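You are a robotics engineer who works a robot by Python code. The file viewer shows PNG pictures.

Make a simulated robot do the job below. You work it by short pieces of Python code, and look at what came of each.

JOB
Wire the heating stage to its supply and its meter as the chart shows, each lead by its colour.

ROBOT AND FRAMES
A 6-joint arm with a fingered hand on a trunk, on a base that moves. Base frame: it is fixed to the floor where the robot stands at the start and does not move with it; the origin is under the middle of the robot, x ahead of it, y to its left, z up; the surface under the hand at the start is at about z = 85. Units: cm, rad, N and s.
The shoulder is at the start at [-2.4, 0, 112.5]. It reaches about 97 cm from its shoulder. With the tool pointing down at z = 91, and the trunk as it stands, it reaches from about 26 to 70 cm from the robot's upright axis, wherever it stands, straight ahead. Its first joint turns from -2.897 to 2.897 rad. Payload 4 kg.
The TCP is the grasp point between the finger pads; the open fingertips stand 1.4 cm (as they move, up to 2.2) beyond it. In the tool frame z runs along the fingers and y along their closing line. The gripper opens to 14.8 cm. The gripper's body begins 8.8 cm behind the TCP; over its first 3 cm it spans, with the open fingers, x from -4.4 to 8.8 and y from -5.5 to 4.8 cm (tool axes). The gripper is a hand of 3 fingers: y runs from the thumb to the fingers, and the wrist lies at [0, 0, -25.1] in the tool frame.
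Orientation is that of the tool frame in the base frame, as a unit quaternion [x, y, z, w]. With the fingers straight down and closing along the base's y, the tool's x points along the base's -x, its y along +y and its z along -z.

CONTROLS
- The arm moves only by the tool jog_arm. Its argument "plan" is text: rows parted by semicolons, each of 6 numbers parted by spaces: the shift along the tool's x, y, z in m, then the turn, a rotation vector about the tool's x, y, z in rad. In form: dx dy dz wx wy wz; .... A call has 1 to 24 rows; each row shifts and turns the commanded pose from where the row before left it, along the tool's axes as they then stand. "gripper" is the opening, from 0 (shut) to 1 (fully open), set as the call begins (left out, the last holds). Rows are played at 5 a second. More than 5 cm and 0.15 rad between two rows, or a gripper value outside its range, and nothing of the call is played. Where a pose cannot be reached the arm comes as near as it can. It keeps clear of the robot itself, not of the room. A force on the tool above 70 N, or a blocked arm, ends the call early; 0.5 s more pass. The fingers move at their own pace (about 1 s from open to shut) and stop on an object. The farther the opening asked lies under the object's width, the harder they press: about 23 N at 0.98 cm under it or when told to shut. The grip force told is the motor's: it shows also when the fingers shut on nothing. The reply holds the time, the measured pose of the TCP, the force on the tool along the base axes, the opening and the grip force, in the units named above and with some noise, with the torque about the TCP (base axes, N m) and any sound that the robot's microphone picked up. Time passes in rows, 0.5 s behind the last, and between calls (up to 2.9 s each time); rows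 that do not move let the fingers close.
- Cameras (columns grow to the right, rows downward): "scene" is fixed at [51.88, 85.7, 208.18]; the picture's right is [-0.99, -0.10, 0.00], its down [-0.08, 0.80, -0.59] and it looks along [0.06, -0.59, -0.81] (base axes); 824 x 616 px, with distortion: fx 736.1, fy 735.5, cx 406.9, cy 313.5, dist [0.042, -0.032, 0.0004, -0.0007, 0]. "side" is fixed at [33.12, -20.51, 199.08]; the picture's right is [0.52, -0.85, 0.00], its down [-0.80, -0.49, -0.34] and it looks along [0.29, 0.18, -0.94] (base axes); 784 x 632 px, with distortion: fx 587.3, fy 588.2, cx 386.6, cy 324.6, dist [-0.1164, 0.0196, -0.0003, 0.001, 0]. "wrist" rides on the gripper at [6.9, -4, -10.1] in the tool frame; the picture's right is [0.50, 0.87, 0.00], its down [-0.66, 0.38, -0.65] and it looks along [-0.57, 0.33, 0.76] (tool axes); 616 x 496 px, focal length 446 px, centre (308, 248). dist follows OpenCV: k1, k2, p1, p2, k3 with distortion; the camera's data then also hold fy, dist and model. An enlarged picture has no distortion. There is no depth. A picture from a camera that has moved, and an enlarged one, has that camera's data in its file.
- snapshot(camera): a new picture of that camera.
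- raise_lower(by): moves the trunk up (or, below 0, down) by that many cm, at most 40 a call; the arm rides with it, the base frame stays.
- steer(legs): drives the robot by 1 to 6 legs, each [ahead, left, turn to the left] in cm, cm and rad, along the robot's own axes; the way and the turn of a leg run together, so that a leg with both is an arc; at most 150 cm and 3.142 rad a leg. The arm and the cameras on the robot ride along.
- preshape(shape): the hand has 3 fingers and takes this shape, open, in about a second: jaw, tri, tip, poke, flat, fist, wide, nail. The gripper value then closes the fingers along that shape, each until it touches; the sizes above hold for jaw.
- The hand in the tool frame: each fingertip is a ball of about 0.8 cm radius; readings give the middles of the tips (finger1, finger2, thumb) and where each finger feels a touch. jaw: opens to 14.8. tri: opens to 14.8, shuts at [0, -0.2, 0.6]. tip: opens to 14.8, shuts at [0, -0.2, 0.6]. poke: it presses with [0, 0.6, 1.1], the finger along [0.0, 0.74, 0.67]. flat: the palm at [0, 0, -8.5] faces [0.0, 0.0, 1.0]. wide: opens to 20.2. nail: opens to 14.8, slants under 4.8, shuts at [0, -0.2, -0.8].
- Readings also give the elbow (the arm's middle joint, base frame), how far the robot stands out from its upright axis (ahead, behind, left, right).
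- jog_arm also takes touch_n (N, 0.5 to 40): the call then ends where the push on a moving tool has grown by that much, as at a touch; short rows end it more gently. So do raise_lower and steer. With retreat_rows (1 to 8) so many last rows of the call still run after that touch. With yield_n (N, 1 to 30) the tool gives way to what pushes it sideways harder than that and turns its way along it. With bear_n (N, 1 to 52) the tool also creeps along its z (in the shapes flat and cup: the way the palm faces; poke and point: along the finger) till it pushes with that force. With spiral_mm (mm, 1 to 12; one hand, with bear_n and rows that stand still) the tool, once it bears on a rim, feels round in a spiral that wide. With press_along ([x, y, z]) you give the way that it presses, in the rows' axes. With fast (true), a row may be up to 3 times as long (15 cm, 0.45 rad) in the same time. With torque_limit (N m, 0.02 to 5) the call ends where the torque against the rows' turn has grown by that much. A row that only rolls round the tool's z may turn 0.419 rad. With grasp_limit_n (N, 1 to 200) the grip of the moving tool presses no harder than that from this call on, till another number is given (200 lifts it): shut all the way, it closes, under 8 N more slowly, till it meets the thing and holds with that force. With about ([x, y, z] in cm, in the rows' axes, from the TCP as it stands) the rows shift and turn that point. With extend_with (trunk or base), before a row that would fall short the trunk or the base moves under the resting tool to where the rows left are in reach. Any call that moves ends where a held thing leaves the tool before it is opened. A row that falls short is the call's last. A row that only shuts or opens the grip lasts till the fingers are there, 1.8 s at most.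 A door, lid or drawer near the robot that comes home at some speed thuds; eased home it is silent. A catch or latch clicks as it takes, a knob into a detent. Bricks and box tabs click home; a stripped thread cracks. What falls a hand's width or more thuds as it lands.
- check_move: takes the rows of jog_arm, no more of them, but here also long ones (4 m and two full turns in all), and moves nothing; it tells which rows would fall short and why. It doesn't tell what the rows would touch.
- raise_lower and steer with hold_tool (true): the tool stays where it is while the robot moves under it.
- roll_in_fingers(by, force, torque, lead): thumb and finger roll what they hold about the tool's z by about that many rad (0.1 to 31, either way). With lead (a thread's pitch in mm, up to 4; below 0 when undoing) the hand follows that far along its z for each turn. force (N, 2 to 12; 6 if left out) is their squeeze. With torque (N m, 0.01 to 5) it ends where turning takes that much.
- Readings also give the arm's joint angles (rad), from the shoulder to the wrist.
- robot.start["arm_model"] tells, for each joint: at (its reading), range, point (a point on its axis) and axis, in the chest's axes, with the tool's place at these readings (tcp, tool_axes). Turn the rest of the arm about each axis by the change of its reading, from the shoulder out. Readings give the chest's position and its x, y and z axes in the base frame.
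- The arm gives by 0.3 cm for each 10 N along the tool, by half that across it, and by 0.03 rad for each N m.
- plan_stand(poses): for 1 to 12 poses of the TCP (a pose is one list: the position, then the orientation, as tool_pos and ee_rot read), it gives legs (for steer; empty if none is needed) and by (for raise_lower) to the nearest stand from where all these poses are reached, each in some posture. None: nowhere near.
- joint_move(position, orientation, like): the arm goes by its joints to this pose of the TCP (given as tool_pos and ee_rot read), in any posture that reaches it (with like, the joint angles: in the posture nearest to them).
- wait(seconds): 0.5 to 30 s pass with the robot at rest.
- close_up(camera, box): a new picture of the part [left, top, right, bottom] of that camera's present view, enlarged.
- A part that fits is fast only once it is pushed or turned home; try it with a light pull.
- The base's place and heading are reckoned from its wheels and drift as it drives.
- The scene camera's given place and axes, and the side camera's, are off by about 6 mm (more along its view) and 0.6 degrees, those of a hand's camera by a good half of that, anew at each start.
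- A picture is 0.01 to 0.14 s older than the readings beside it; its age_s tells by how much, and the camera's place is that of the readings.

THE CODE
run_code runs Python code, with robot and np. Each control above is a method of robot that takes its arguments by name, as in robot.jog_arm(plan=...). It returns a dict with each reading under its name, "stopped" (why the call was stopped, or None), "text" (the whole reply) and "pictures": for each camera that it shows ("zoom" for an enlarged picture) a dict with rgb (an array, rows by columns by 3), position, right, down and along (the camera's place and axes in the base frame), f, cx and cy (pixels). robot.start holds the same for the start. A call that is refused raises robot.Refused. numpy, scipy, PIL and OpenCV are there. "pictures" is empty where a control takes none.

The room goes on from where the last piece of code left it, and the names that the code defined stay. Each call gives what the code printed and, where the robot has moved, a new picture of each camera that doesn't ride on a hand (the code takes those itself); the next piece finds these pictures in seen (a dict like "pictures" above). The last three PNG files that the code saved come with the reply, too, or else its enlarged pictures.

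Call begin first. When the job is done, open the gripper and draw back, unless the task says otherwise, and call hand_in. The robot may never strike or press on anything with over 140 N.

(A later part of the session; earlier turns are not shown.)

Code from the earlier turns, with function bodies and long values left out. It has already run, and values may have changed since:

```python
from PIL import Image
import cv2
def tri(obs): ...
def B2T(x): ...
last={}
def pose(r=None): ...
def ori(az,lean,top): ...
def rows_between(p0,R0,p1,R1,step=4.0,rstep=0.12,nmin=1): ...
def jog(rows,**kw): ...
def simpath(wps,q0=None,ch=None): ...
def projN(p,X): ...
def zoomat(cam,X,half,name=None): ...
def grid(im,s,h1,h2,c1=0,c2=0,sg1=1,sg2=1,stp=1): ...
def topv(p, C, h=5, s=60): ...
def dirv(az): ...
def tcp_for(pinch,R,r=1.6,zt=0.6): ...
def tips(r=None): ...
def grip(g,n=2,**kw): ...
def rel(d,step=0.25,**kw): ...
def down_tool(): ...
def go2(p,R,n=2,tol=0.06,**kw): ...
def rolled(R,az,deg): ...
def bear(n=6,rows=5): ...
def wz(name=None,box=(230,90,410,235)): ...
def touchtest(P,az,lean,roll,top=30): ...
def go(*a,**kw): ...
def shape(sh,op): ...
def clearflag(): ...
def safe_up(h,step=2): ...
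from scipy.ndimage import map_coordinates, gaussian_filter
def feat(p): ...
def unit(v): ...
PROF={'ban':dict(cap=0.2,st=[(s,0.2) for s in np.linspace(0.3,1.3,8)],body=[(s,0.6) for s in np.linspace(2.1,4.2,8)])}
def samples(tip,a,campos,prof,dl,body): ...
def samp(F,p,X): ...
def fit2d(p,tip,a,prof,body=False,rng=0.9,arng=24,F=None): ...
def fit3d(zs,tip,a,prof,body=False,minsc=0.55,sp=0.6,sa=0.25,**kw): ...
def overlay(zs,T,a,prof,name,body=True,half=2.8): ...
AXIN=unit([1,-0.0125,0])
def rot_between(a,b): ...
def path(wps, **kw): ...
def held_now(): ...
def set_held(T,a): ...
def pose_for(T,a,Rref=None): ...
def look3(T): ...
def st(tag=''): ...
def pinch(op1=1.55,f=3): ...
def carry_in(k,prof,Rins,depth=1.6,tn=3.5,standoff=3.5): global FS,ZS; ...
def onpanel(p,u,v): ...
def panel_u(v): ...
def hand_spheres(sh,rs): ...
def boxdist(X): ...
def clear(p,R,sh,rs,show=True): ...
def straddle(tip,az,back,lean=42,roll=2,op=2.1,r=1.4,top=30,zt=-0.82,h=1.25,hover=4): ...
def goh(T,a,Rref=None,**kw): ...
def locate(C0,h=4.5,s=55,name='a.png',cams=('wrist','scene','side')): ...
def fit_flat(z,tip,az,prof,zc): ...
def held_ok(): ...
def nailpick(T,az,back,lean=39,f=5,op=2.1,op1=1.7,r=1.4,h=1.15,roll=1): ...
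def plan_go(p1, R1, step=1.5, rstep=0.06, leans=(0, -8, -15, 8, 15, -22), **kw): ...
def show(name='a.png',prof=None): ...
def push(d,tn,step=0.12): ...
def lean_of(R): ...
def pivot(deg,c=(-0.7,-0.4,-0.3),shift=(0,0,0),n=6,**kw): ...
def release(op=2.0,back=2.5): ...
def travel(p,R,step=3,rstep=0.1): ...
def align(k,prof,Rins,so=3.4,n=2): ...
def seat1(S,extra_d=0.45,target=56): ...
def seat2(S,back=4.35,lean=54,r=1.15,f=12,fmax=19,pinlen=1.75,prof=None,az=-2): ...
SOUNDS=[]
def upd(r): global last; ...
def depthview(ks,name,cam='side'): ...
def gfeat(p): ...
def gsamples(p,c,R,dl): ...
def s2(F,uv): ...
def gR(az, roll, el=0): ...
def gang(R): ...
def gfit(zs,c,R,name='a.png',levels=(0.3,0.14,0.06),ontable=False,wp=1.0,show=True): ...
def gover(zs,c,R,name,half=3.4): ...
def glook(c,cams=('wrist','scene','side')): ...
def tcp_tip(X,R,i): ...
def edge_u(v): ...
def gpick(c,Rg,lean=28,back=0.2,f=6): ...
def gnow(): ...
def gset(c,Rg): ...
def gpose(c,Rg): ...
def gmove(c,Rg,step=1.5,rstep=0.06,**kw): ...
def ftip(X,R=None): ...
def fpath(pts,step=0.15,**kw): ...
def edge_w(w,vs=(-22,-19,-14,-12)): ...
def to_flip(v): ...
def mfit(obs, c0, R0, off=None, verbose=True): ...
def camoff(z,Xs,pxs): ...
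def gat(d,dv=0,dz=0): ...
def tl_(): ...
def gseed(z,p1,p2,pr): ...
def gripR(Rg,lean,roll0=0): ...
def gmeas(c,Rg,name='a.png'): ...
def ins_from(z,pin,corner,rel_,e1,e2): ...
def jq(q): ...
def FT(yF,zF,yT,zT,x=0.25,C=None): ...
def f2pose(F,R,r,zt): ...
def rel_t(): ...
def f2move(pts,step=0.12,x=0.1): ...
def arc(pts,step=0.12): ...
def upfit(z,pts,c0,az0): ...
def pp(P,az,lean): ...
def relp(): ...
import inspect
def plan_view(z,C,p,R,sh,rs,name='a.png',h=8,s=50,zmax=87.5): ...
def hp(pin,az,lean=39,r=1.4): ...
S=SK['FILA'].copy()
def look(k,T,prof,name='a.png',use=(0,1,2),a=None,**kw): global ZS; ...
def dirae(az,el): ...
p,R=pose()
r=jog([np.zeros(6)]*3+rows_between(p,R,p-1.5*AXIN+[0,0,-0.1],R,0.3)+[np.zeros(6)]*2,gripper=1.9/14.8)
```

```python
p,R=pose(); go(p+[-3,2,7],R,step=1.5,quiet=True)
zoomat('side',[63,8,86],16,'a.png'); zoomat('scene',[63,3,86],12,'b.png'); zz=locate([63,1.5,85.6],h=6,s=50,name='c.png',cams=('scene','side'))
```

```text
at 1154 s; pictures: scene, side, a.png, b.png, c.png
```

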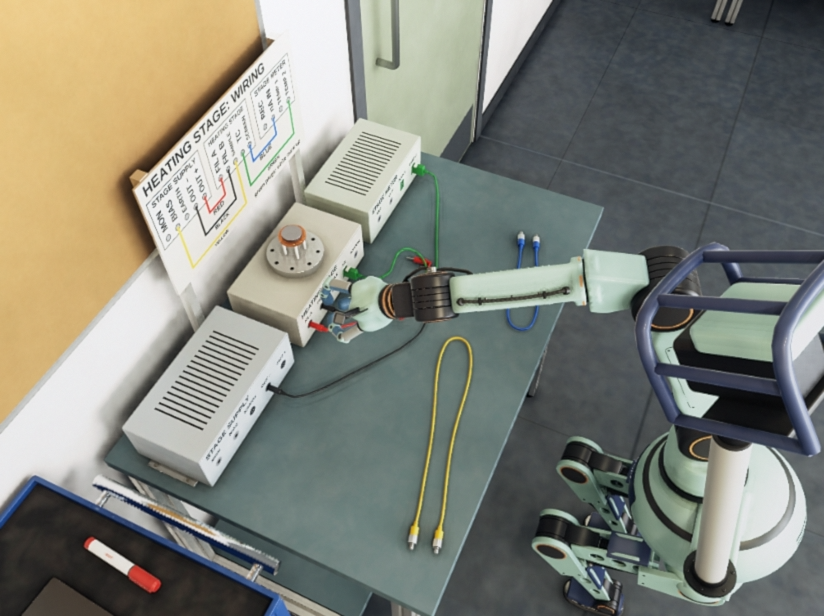

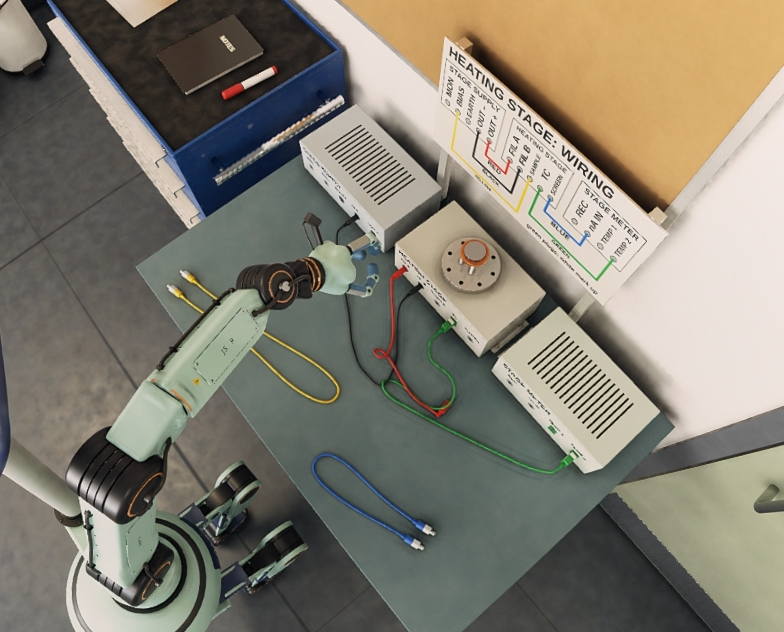

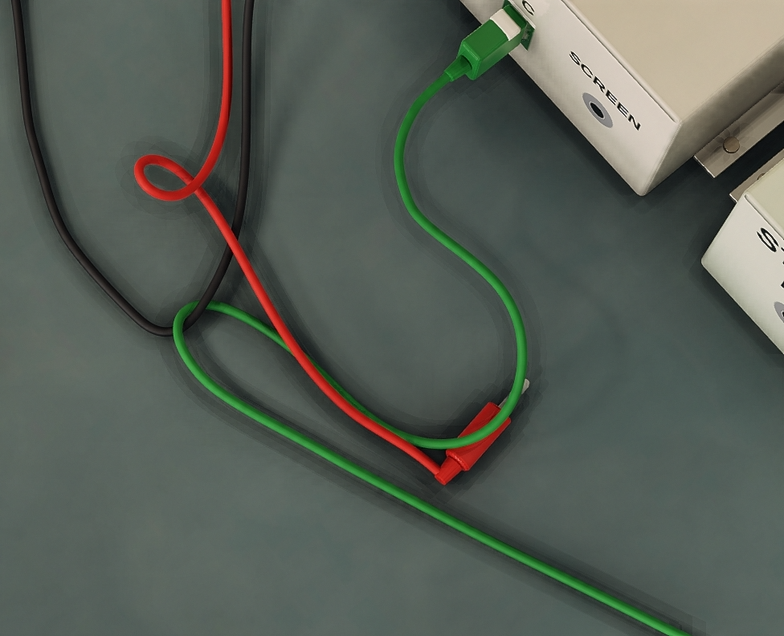

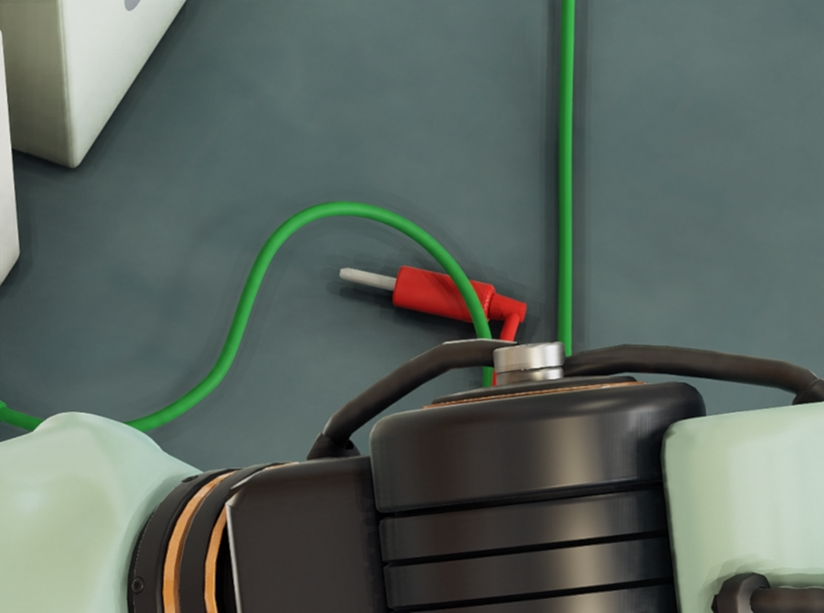

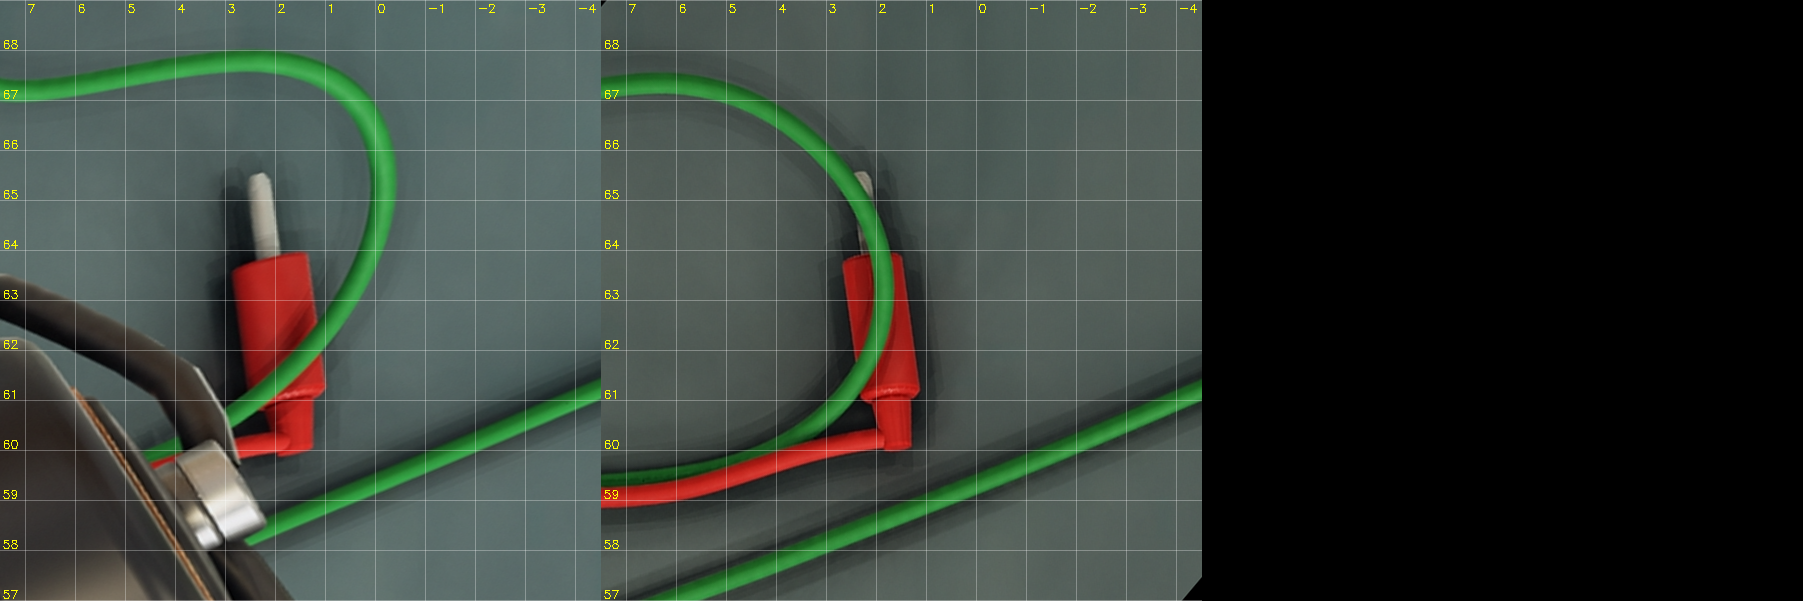

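```python
grip(8/14.8,6,grasp_limit_n=200)
R=rolled(ori(5,30,30),5,25); f2=np.array(last['fingertips'][1])
X=np.array([60.45,1.55,86.75]); p=X-R@f2
print([p+R@np.array(t) for t in last['fingertips']]); clear(p,R,'tip',4.8)
ok,qs=simpath([(p+[0,0,10],R),(p,R),(p-[6,0,0],R)]); print(ok,np.abs(np.diff(qs,axis=0)).max(),qs[-1])
assert ok
go(p+[0,0,10],R,step=3,rstep=0.08,quiet=True)
go2(p+[0,0,2.5],R,step=1.5)
zz=locate([62,1.5,85.6],h=5,s=50)
```

```text
grip 7.98 0.1 [[4.26, 2.42, 0.6], [-4.13, 2.45, 0.65], [-0.02, -4.7, 0.65]] F [-0.17 -0.05 -0.1 ] []
[array([66.48,  4.36, 91.86]), array([60.45,  1.55, 86.75]), array([59.78,  9.  , 90.23])]
clear box 6.48 f11 table 1.00 f20
True 0.11260752276423536 [0.52 0.18 0.   1.6  0.87 1.07 0.18]
go2 err [ 0.23  0.2  -0.15] ang 0.010 F [-0.32 -0.32 -0.2 ] []
at 1162 s; pictures: scene, side, a.png
```

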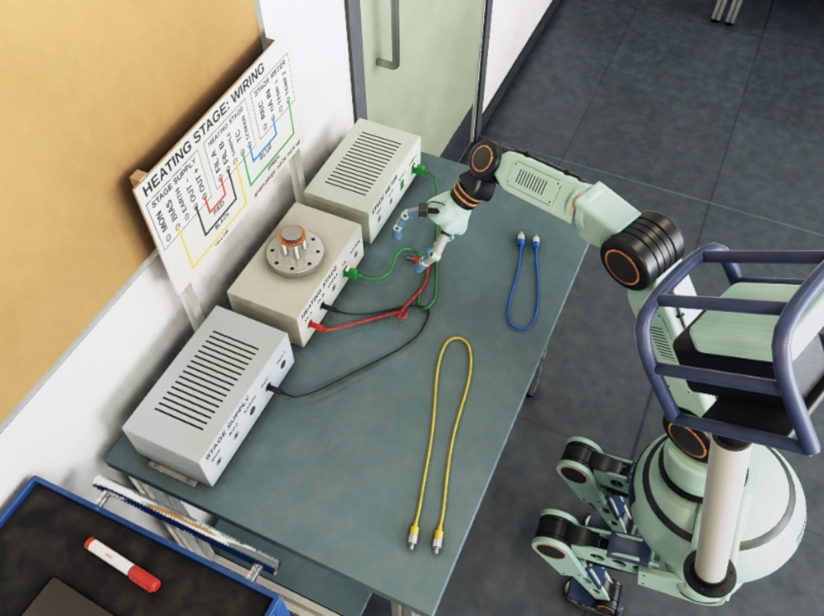

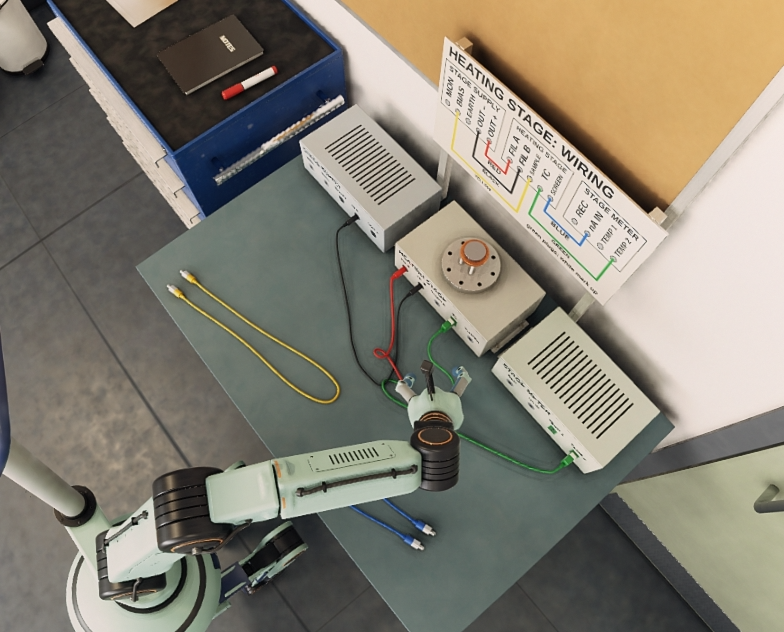

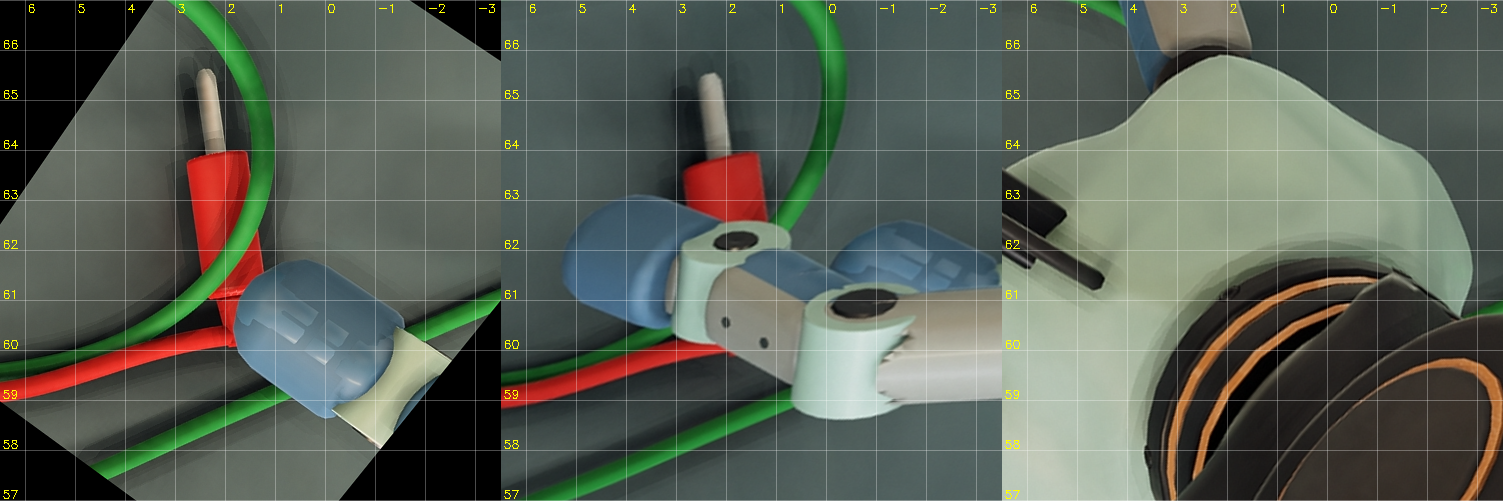

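```python
X=np.array([60.4,1.72,87.4]); go2(X-R@f2,R,step=0.5)
r=rel([0,0,-1.5],step=0.12,touch_n=2.5,quiet=True); print(tips()[1],tl_(),B2T(r['force']))
zoomat('wrist',[61,1.7,85.6],5,'b.png')
p,R=pose(); rows=rows_between(p,R,p+np.array([-5.5,-0.4,0]),R,0.3)
r=jog(rows,bear_n=2.5,press_along=down_tool()); print(tips()[1],tl_(),B2T(r['force']),r['stopped'])
rel([0,0,4],step=1,quiet=True)
zz=locate([58,1.5,85.6],h=6,s=42)
```

```text
go2 err [ 0.06  0.09 -0.24] ang 0.005 F [-0.82 -0.7  -0.1 ] []
STOP stopped in row 9: the force on the tool changed by as much as was asked; the commanded pose now lies on the row's line, as far along as the tool got
[60.53  1.9  86.86] ['touch: [-, [-3.98, 2.86, 1.34], -]'] [-1.14 -0.38  3.  ]
[55.19  0.97 86.07] [] [ 3.89 -2.81  4.  ] None
at 1172 s; pictures: scene, side, b.png, a.png
```

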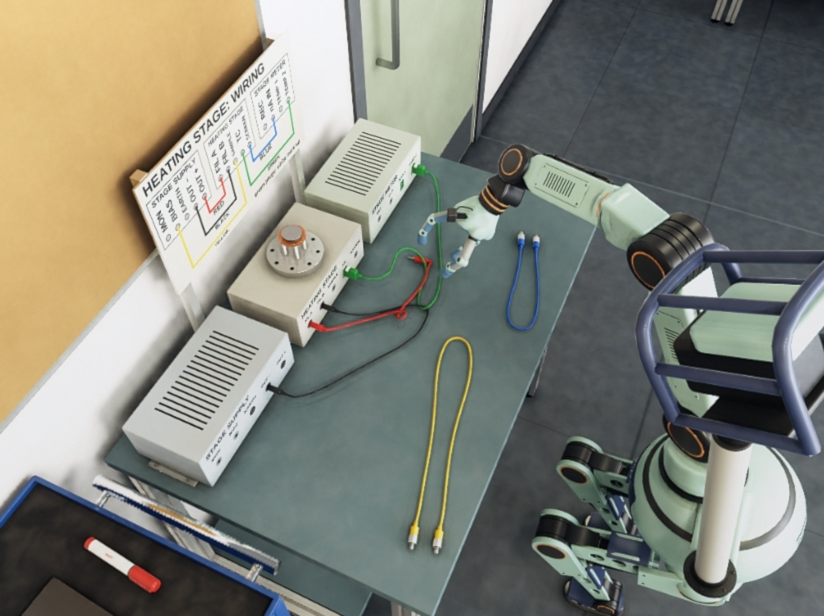

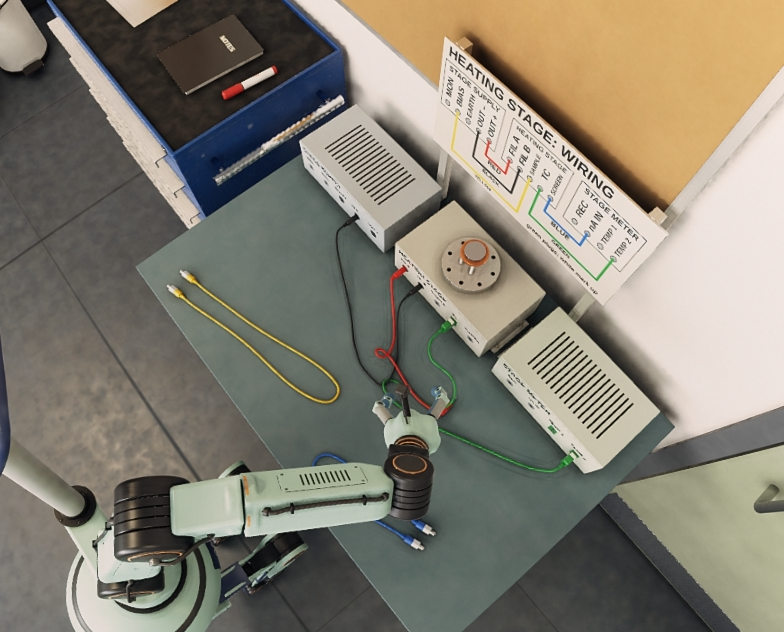

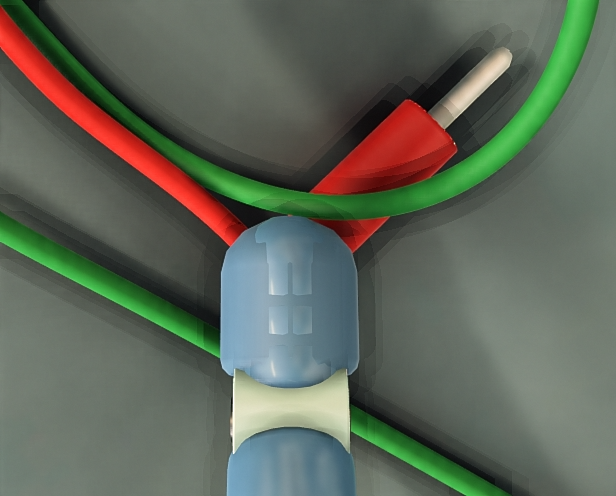

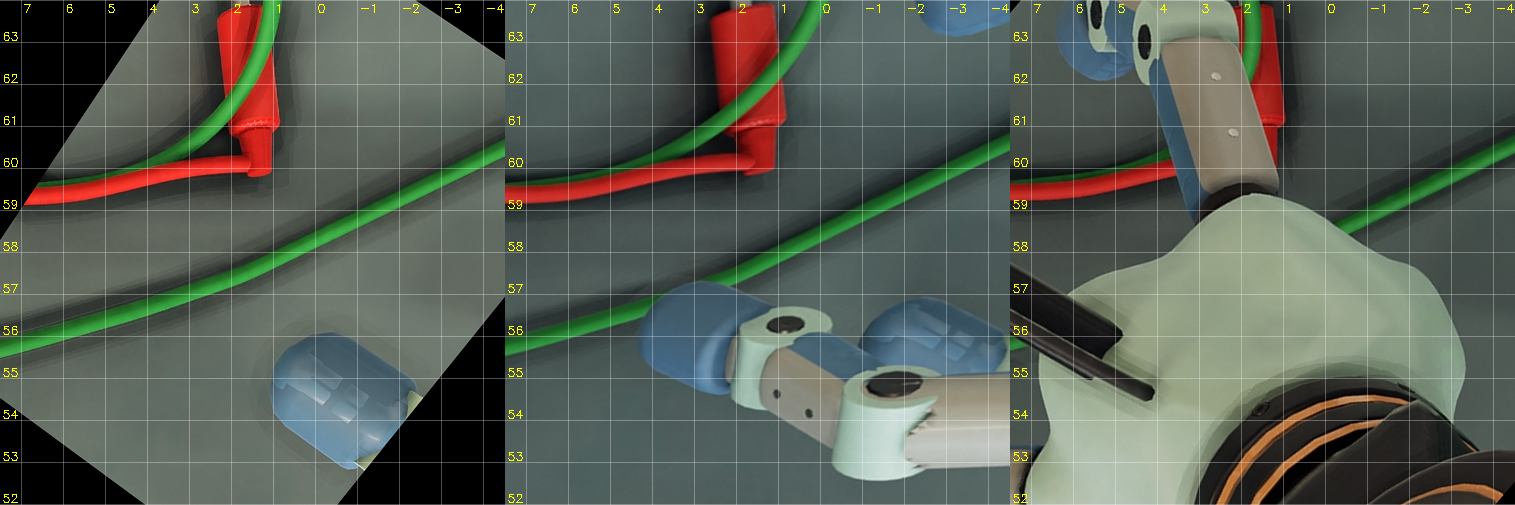

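```python
Rv=ori(0,35,30)
go(np.array([56,17,96.]),Rv,step=2.5,rstep=0.08,quiet=True)
zs=[zoomat('wrist',[60,18,86.5],9,'a.png'),zoomat('scene',[60,18,86.5],10,'b.png'),zoomat('side',[60,18,86.5],10,'c.png')]
```

```text
at 1174 s; pictures: scene, side, a.png, b.png, c.png
```

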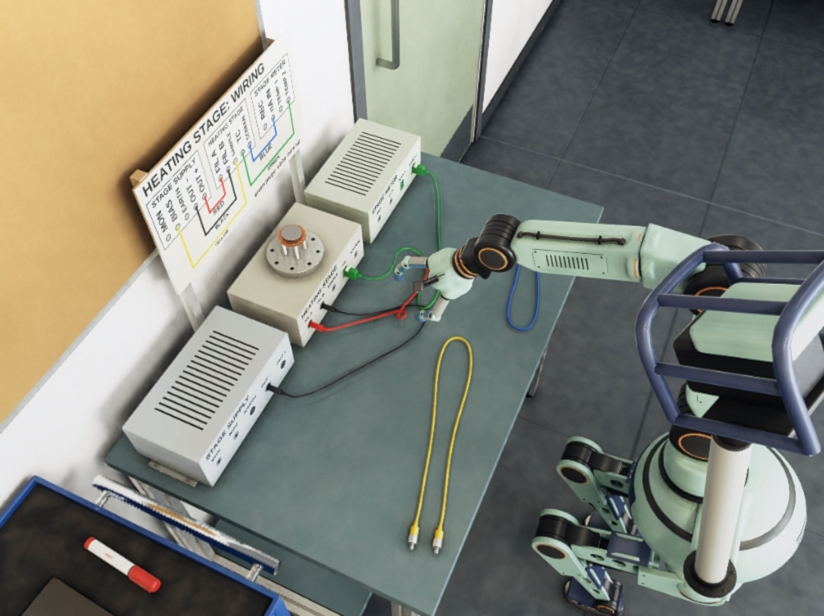

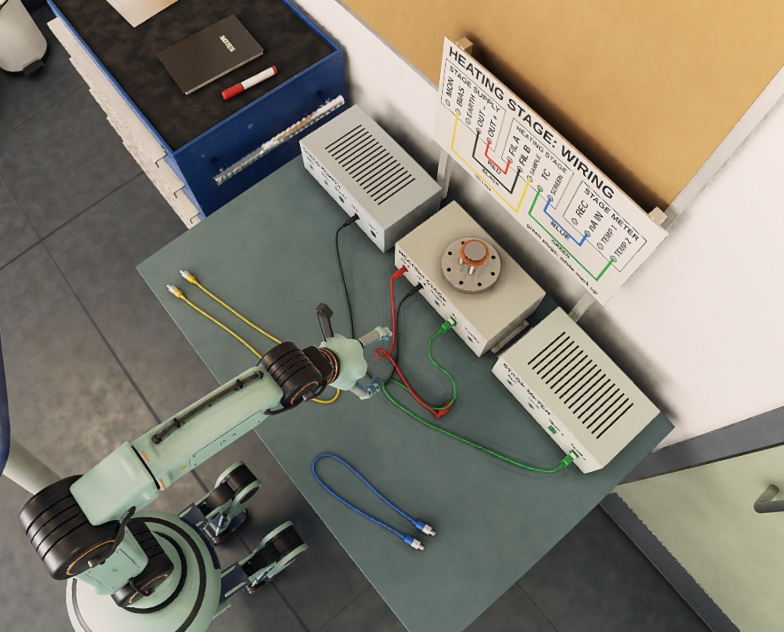

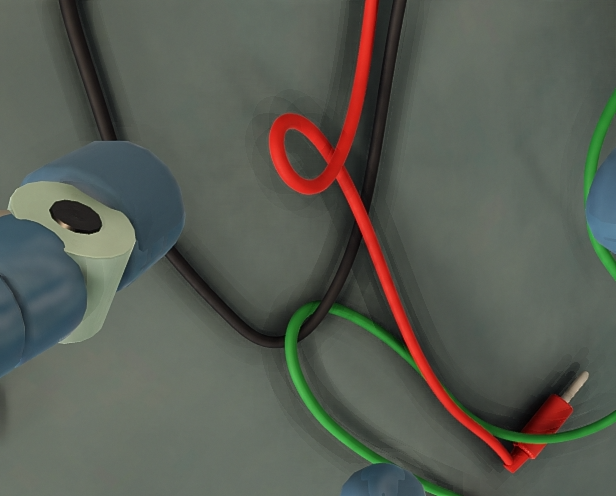

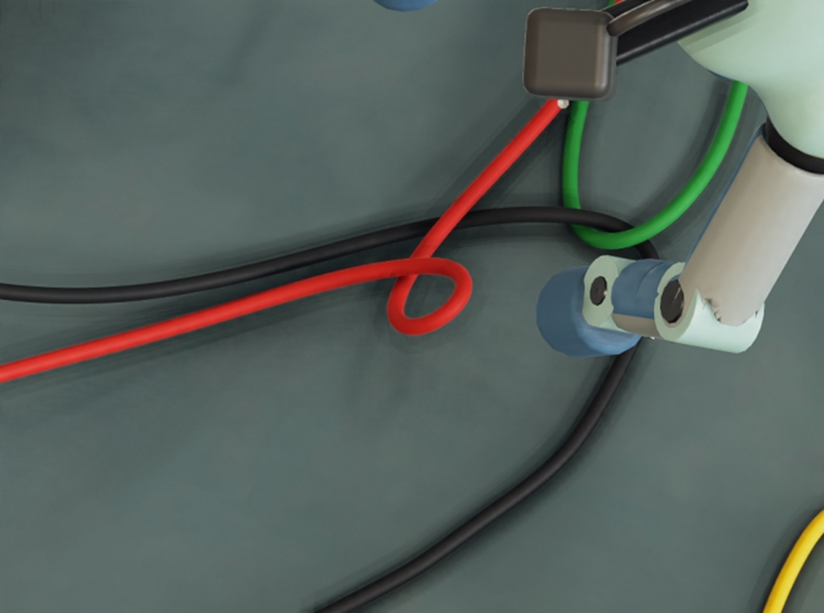

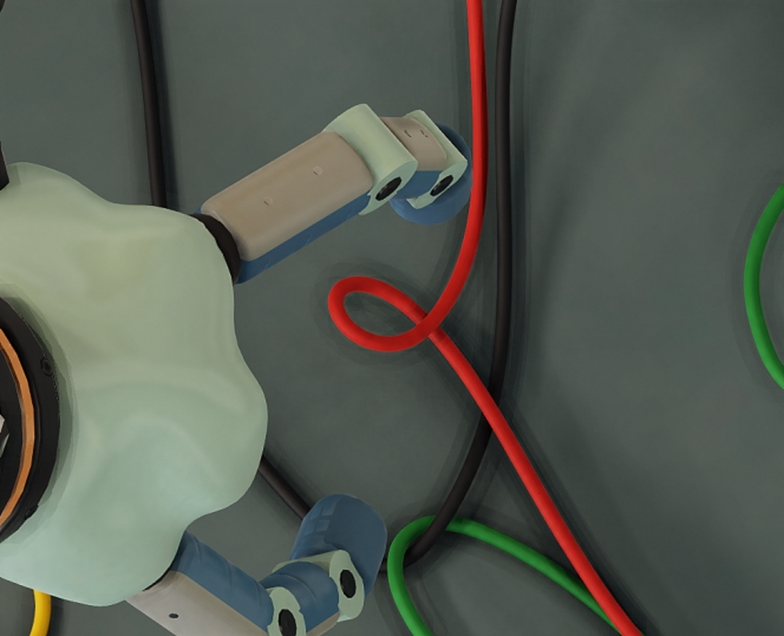

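```python
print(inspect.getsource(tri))
def redmask(z):
    im=z['rgb'].astype(float); return cv2.GaussianBlur(((im[...,0]>1.8*im[...,1])&(im[...,0]>70)).astype(np.float32),(0,0),2)
M=[redmask(z) for z in zs]
us=np.arange(55,70,0.1); vs=np.arange(8,27,0.1); hs=np.arange(85.1,91,0.1)
G=np.stack(np.meshgrid(us,vs,hs,indexing='ij'),-1).reshape(-1,3); sc=np.ones(len(G))
for z,m in zip(zs,M):
    q=projN(z,G); sc*=map_coordinates(m,[q[:,1],q[:,0]],order=1,cval=0)
P=G[sc>0.6]
import matplotlib
```

```text
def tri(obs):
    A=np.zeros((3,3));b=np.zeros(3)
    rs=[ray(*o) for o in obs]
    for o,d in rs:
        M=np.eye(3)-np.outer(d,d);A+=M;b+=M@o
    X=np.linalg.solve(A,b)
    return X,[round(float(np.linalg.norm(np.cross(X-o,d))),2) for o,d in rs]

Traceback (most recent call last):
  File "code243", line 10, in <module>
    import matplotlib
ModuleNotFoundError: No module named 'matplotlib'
at 1174 s; pictures: none, as the robot has not moved
```

```python
im=np.full((760,1200,3),255,np.uint8)
for X in P:
    col=tuple(int(c) for c in cv2.applyColorMap(np.array([[int((X[2]-85)/5*255)]],np.uint8),cv2.COLORMAP_JET)[0,0][::-1])
    cv2.circle(im,(int((27-X[1])*40),int((70-X[0])*40)),2,col,-1)
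    cv2.circle(im,(int((27-X[1])*40),int(750-(X[2]-85)*25)),1,(0,0,0),-1)
Image.fromarray(im).save('a.png')
for v in np.arange(10,24,1.0):
    Q=P[np.abs(P[:,1]-v)<0.08]
    if len(Q):
        Q=Q[np.argsort(Q[:,0])]; cuts=np.where(np.diff(Q[:,0])>0.35)[0]+1
        print(v,[g.mean(0).round(2) for g in np.split(Q,cuts)])
```

```text
Traceback (most recent call last):
  File "code244", line 3, in <module>
    col=tuple(int(c) for c in cv2.applyColorMap(np.array([[int((X[2]-85)/5*255)]],np.uint8),cv2.COLORMAP_JET)[0,0][::-1])
                                                ~~~~~~~~^^^^^^^^^^^^^^^^^^^^^^^^^^^^^^^^^^^
OverflowError: Python integer 305 out of bounds for uint8
at 1174 s; pictures: none, as the robot has not moved
```

```python
for v in np.arange(9,25,1.0):
    Q=P[np.abs(P[:,1]-v)<0.08]
    if len(Q):
        Q=Q[np.argsort(Q[:,0])]; cuts=np.where(np.diff(Q[:,0])>0.25)[0]+1
        print(v,[(g.mean(0).round(2),np.ptp(g[:,2]).round(1)) for g in np.split(Q,cuts)])
```

```text
10.0 [(array([59.78, 10.  , 85.17]), np.float64(0.2))]
11.0 [(array([59.75, 11.  , 85.63]), np.float64(1.3))]
12.0 [(array([59.94, 12.  , 85.66]), np.float64(1.3))]
13.0 [(array([60.14, 13.  , 85.72]), np.float64(1.4))]
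14.0 [(array([60.35, 14.  , 85.72]), np.float64(1.4))]
15.0 [(array([60.5 , 15.  , 85.84]), np.float64(1.7))]
16.0 [(array([60.61, 16.  , 85.88]), np.float64(1.9))]
17.0 [(array([60.31, 17.  , 86.69]), np.float64(3.2))]
18.0 [(array([59.64, 18.  , 87.53]), np.float64(4.0)), (array([62.44, 18.  , 86.07]), np.float64(0.9))]
19.0 [(array([59.43, 19.  , 87.46]), np.float64(1.3)), (array([63.69, 19.  , 85.86]), np.float64(0.8))]
at 1174 s; pictures: none, as the robot has not moved
```

```python
R=rolled(ori(5,30,30),5,25); f2=np.array(last['fingertips'][1])
A=np.array([63.3,-1.8,87.15]); B=np.array([64.3,9.0,87.15])
print([B-R@f2+R@np.array(t) for t in last['fingertips']]); clear(B-R@f2,R,'tip',4.8)
go(A-R@f2+[0,0,6],R,step=2.5,rstep=0.08,quiet=True)
go2(A-R@f2,R,step=1.0)
path([((A+B)/2-R@f2,R,0.5,1)],touch_n=4); zoomat('wrist',[64,4,86],6,'a.png'); print(tips()[1],tl_())
path([(B-R@f2,R,0.5,1)],touch_n=4); zoomat('wrist',[64,7,86],7,'b.png'); print(tips()[1],tl_())
```

```text
[array([70.34, 11.89, 92.25]), array([64.3 ,  9.  , 87.15]), array([63.64, 16.53, 90.62])]
clear box 2.60 f11 table 1.39 f20
go2 err [ 0.09 -0.2   0.16] ang 0.004 F [-0.13  0.06  1.2 ] []
[63.77  3.71 86.96] []
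[64.22  8.81 87.37] []
at 1185 s; pictures: scene, side, a.png, b.png
```

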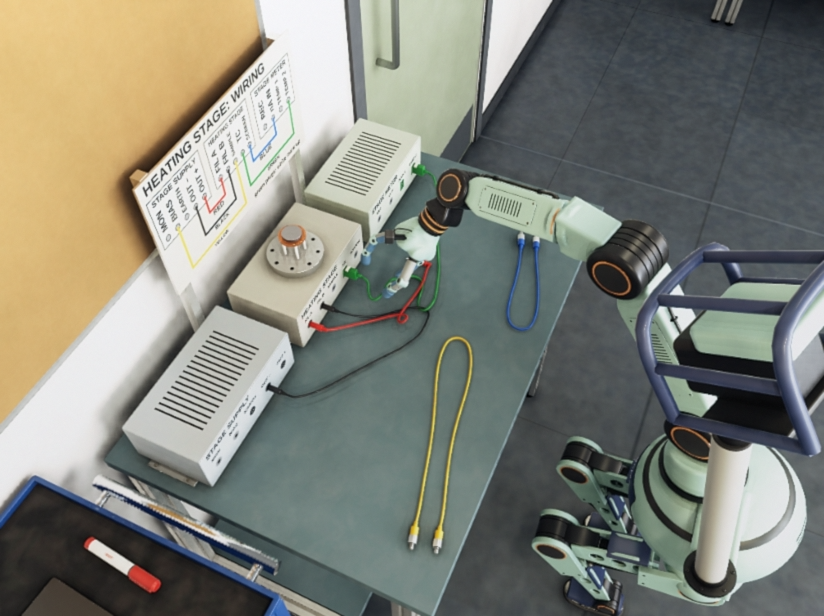

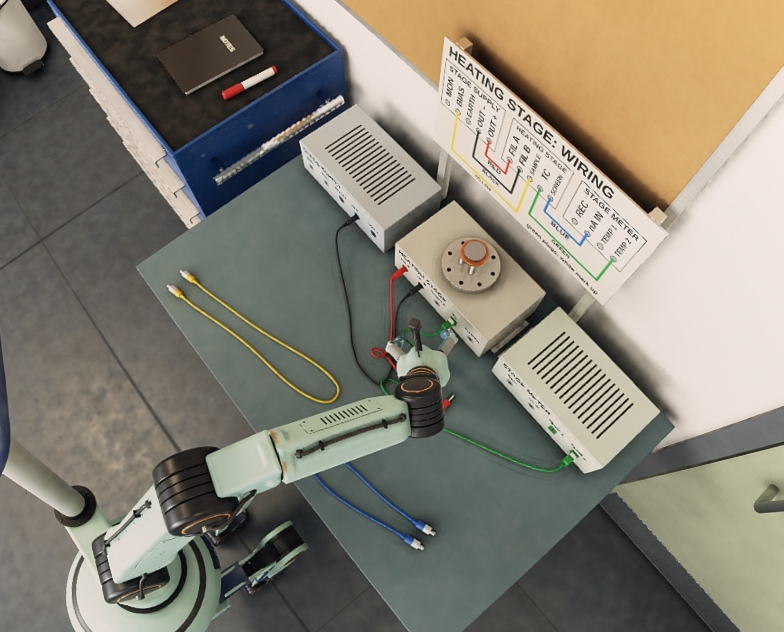

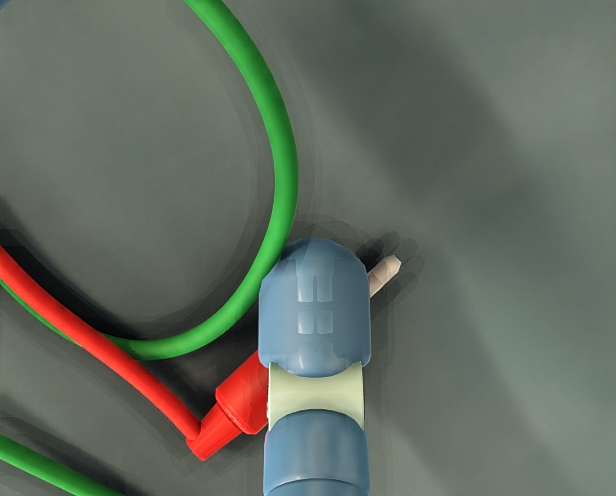

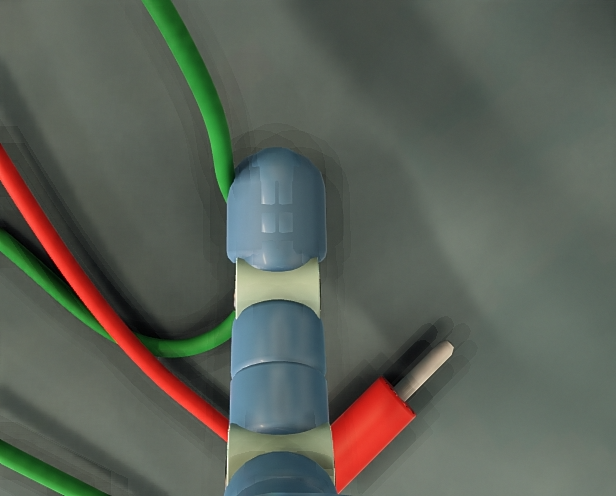

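```python
p,R=pose(); path([(p+[0,-0.5,1.5],R,0.5,1),(p+[-1,-3,7],R,1.5,1)])
go(tcp_for([61.5,1.5,92],ori(5,30,30),1.4,-0.82),ori(5,30,30),step=2,rstep=0.08,quiet=True)
zoomat('wrist',[62,5,86],9,'b.png')
zz=locate([62,3,85.6],h=6,s=42)
```

```text
at 1188 s; pictures: scene, side, b.png, a.png
```

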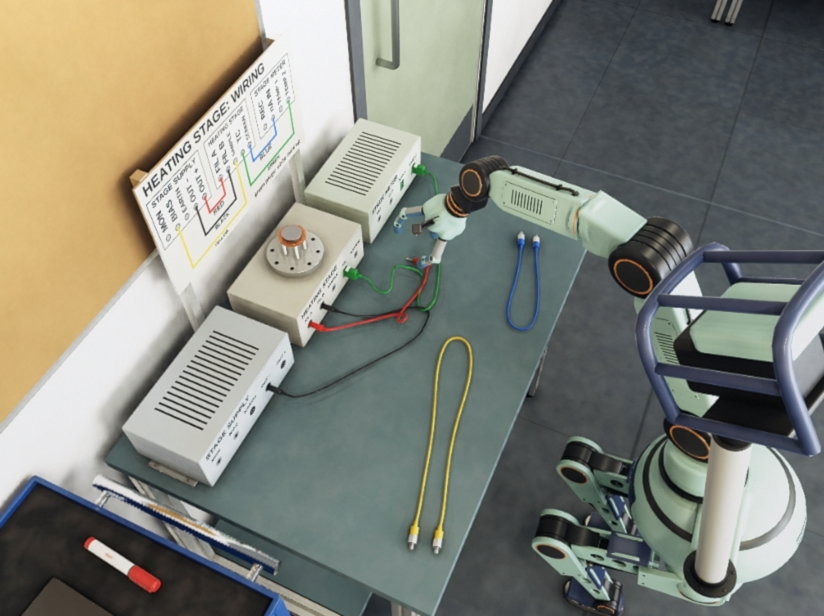

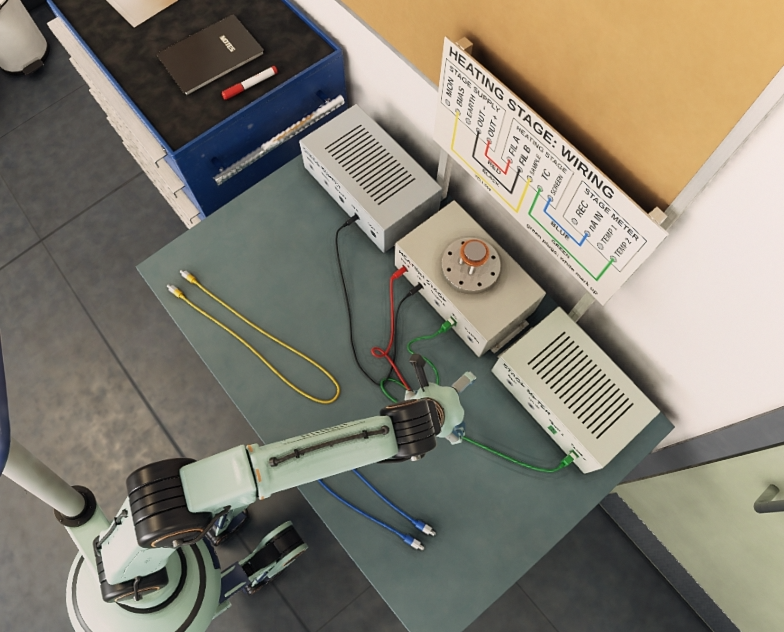

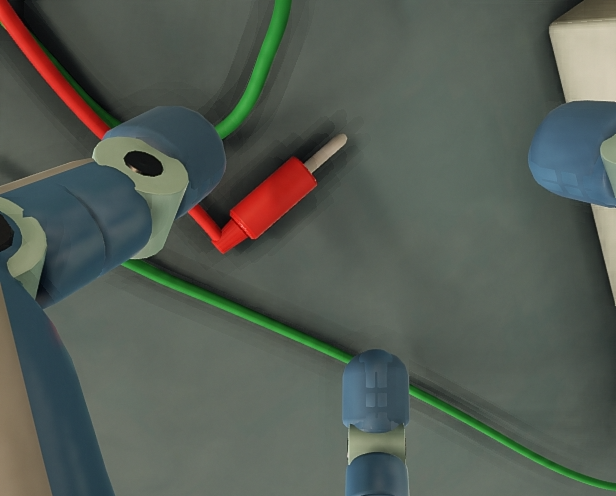

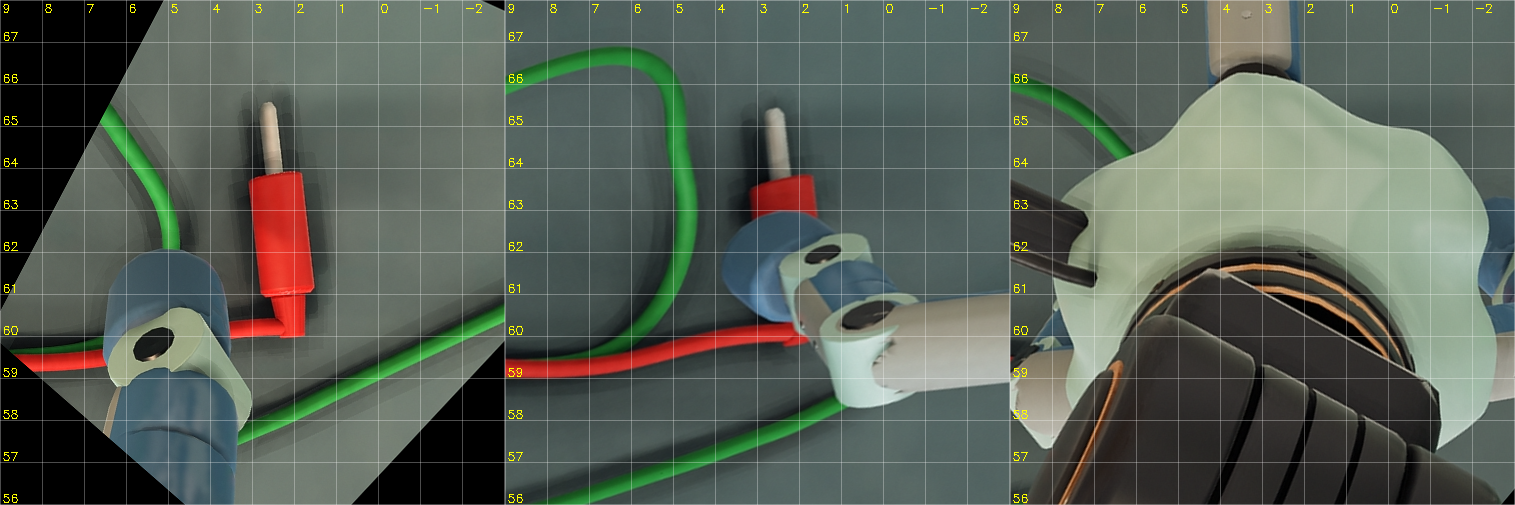

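```python
T,az=fit_flat(zz[0],(65.55,2.6),6,PROF['ban'],85.6)
w0=hp(T-3.75*dirv(az)+[0,0,0.5],az,30)
wps=[hp([58,6,94],10,30),hp([54,22,95],35,30),hp([54,38,92],60,30),hp([58.5,47,87.6],60,30)]
ok,qs=simpath([w0,(w0[0]+[0,0,3.5],w0[1])]+wps+[hp([58.5,47,86],60,39),hp([60,45,93],30,39),hp([67.4,39,89],0)]); print(ok,np.abs(np.diff(qs,axis=0)).max(),qs.min(0),qs.max(0))
assert ok
grip(2.1/14.8,6,grasp_limit_n=200)
nailpick(T,az,3.75,lean=30,roll=-1)
show()
```

```text
flat [65.59  2.63 85.6 ] az 4.0 score 0.78
True 0.0684569955201636 [-0.46 -0.01  0.    1.29 -0.55  0.56 -0.06] [0.36 0.38 0.   1.63 0.59 0.93 1.77]
grip 2.03 0.1 [[1.59, 0.9, -0.8], [-1.59, 0.96, -0.76], [0.01, -1.78, -0.76]] F [ 0.13 -0.02 -0.21] []
clear box 7.59 f11 table 0.10 th0
go2 err [0.02 0.03 0.03] ang 0.005 F [0.63 0.63 0.  ] []
STOP stopped in row 10: the force on the tool changed by as much as was asked; the commanded pose now lies on the row's line, as far along as the tool got
[[64.02  2.79  2.5 ]
 [61.8   0.96  1.14]
 [61.59  4.13  1.09]] ["stopped in row 10: the force on the tool changed by as much as was asked; the commanded pose now lies on the row's line, as far along as the tool got"]
bear [62.88  2.71 85.79] [[1.4, 0.78, -0.78], [-1.49, 0.78, -0.81], [-0.04, -1.61, -0.87]] [87.26 86.06 86.11] [0.32 0.92 3.06] 0.1 []
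grip 0.96 5.6 [[0.33, 0.17, -1.05], [-0.98, 0.85, -0.76], [-0.01, -1.44, -0.88]] F [0.54 1.31 6.06] ['touch: [[-0.06, -0.13, -0.54], [-0.76, 0.14, -0.07], [-0.53, -0.9, -0.12]]']
lifted t 1201.7 tip [65.64  2.6  88.86] op 0.75 3.8 F [ 0.1  -0.28 -0.1 ] [[-0.18, 0.09, -0.48], [-0.71, 0.18, -0.08], [-0.51, -0.98, 0.01]] None
[[0.37, 0.16, -1.05], [-0.98, 0.85, -0.76], [-0.08, -1.45, -0.87]]
at 1202 s; pictures: scene, side, a.png
```

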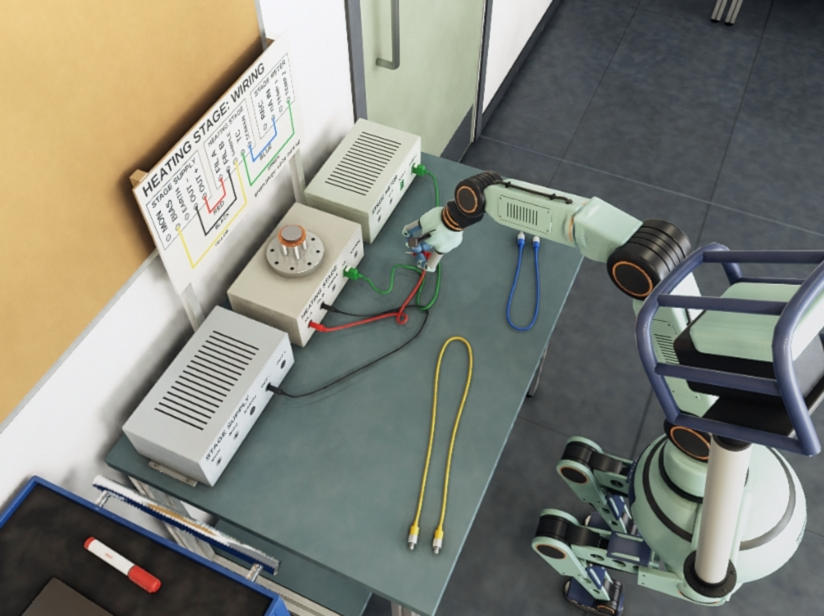

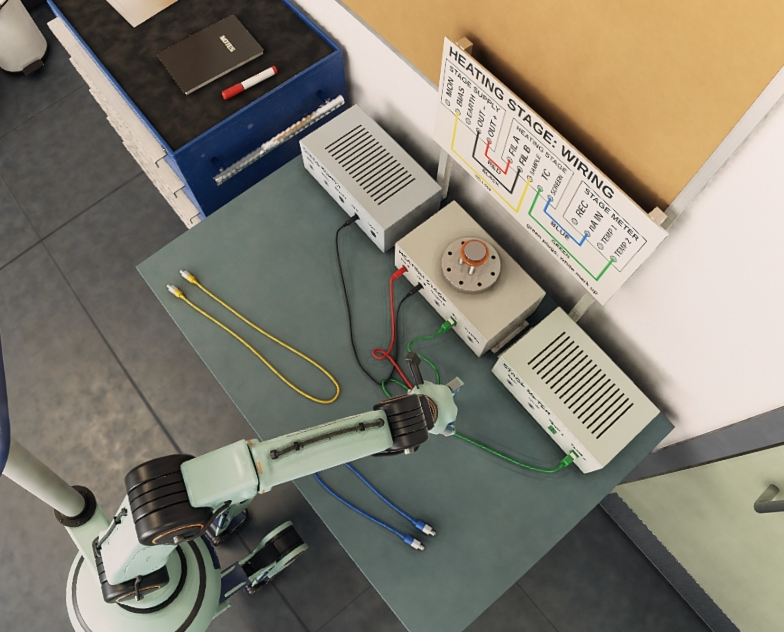

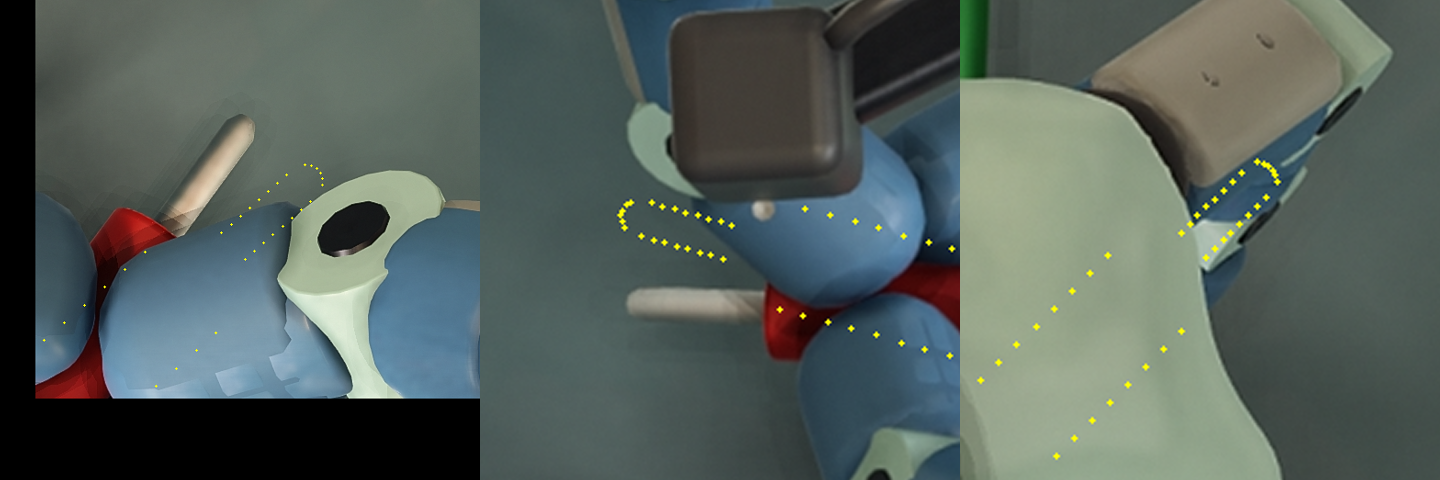

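```python
path([(w[0],w[1],3,0.12) for w in wps]); st('carried')
r=rel([0,0,-2.0],step=0.25,touch_n=2.5,quiet=True); print(tips()-[0,0,85],tl_())
grip(2.4/14.8,4,grasp_limit_n=200)
rel([0,0,5],step=1,quiet=True); grip(8/14.8,5)
zz=locate([59,48,85.6],h=6,s=42)
```

```text
carried t 1205.9 tip [60.72 49.96 87.08] op 0.74 2.7 F [ 0.92 -0.22 -0.4 ] [None, [-0.68, 0.21, -0.07], [-0.49, -0.93, -0.07]] None
STOP stopped in row 7: the force on the tool changed by as much as was asked; the commanded pose now lies on the row's line, as far along as the tool got
[[58.83 47.67  2.01]
 [59.65 46.52  1.33]
 [57.42 47.56  1.2 ]] ['touch: [[-0.09, 0.01, -0.38], [-0.71, 0.16, -0.06], [-0.53, -0.86, -0.02]]']
grip 2.42 0.0 [[1.75, 1.01, -0.82], [-1.72, 1.04, -0.81], [-0.04, -1.98, -0.85]] F [-0.08  0.09  0.29] []
grip 7.95 0.1 [[4.09, 2.41, 0.65], [-4.09, 2.48, 0.63], [-0.06, -4.8, 0.43]] F [-0.12  0.03 -0.05] []
at 1213 s; pictures: scene, side, a.png
```

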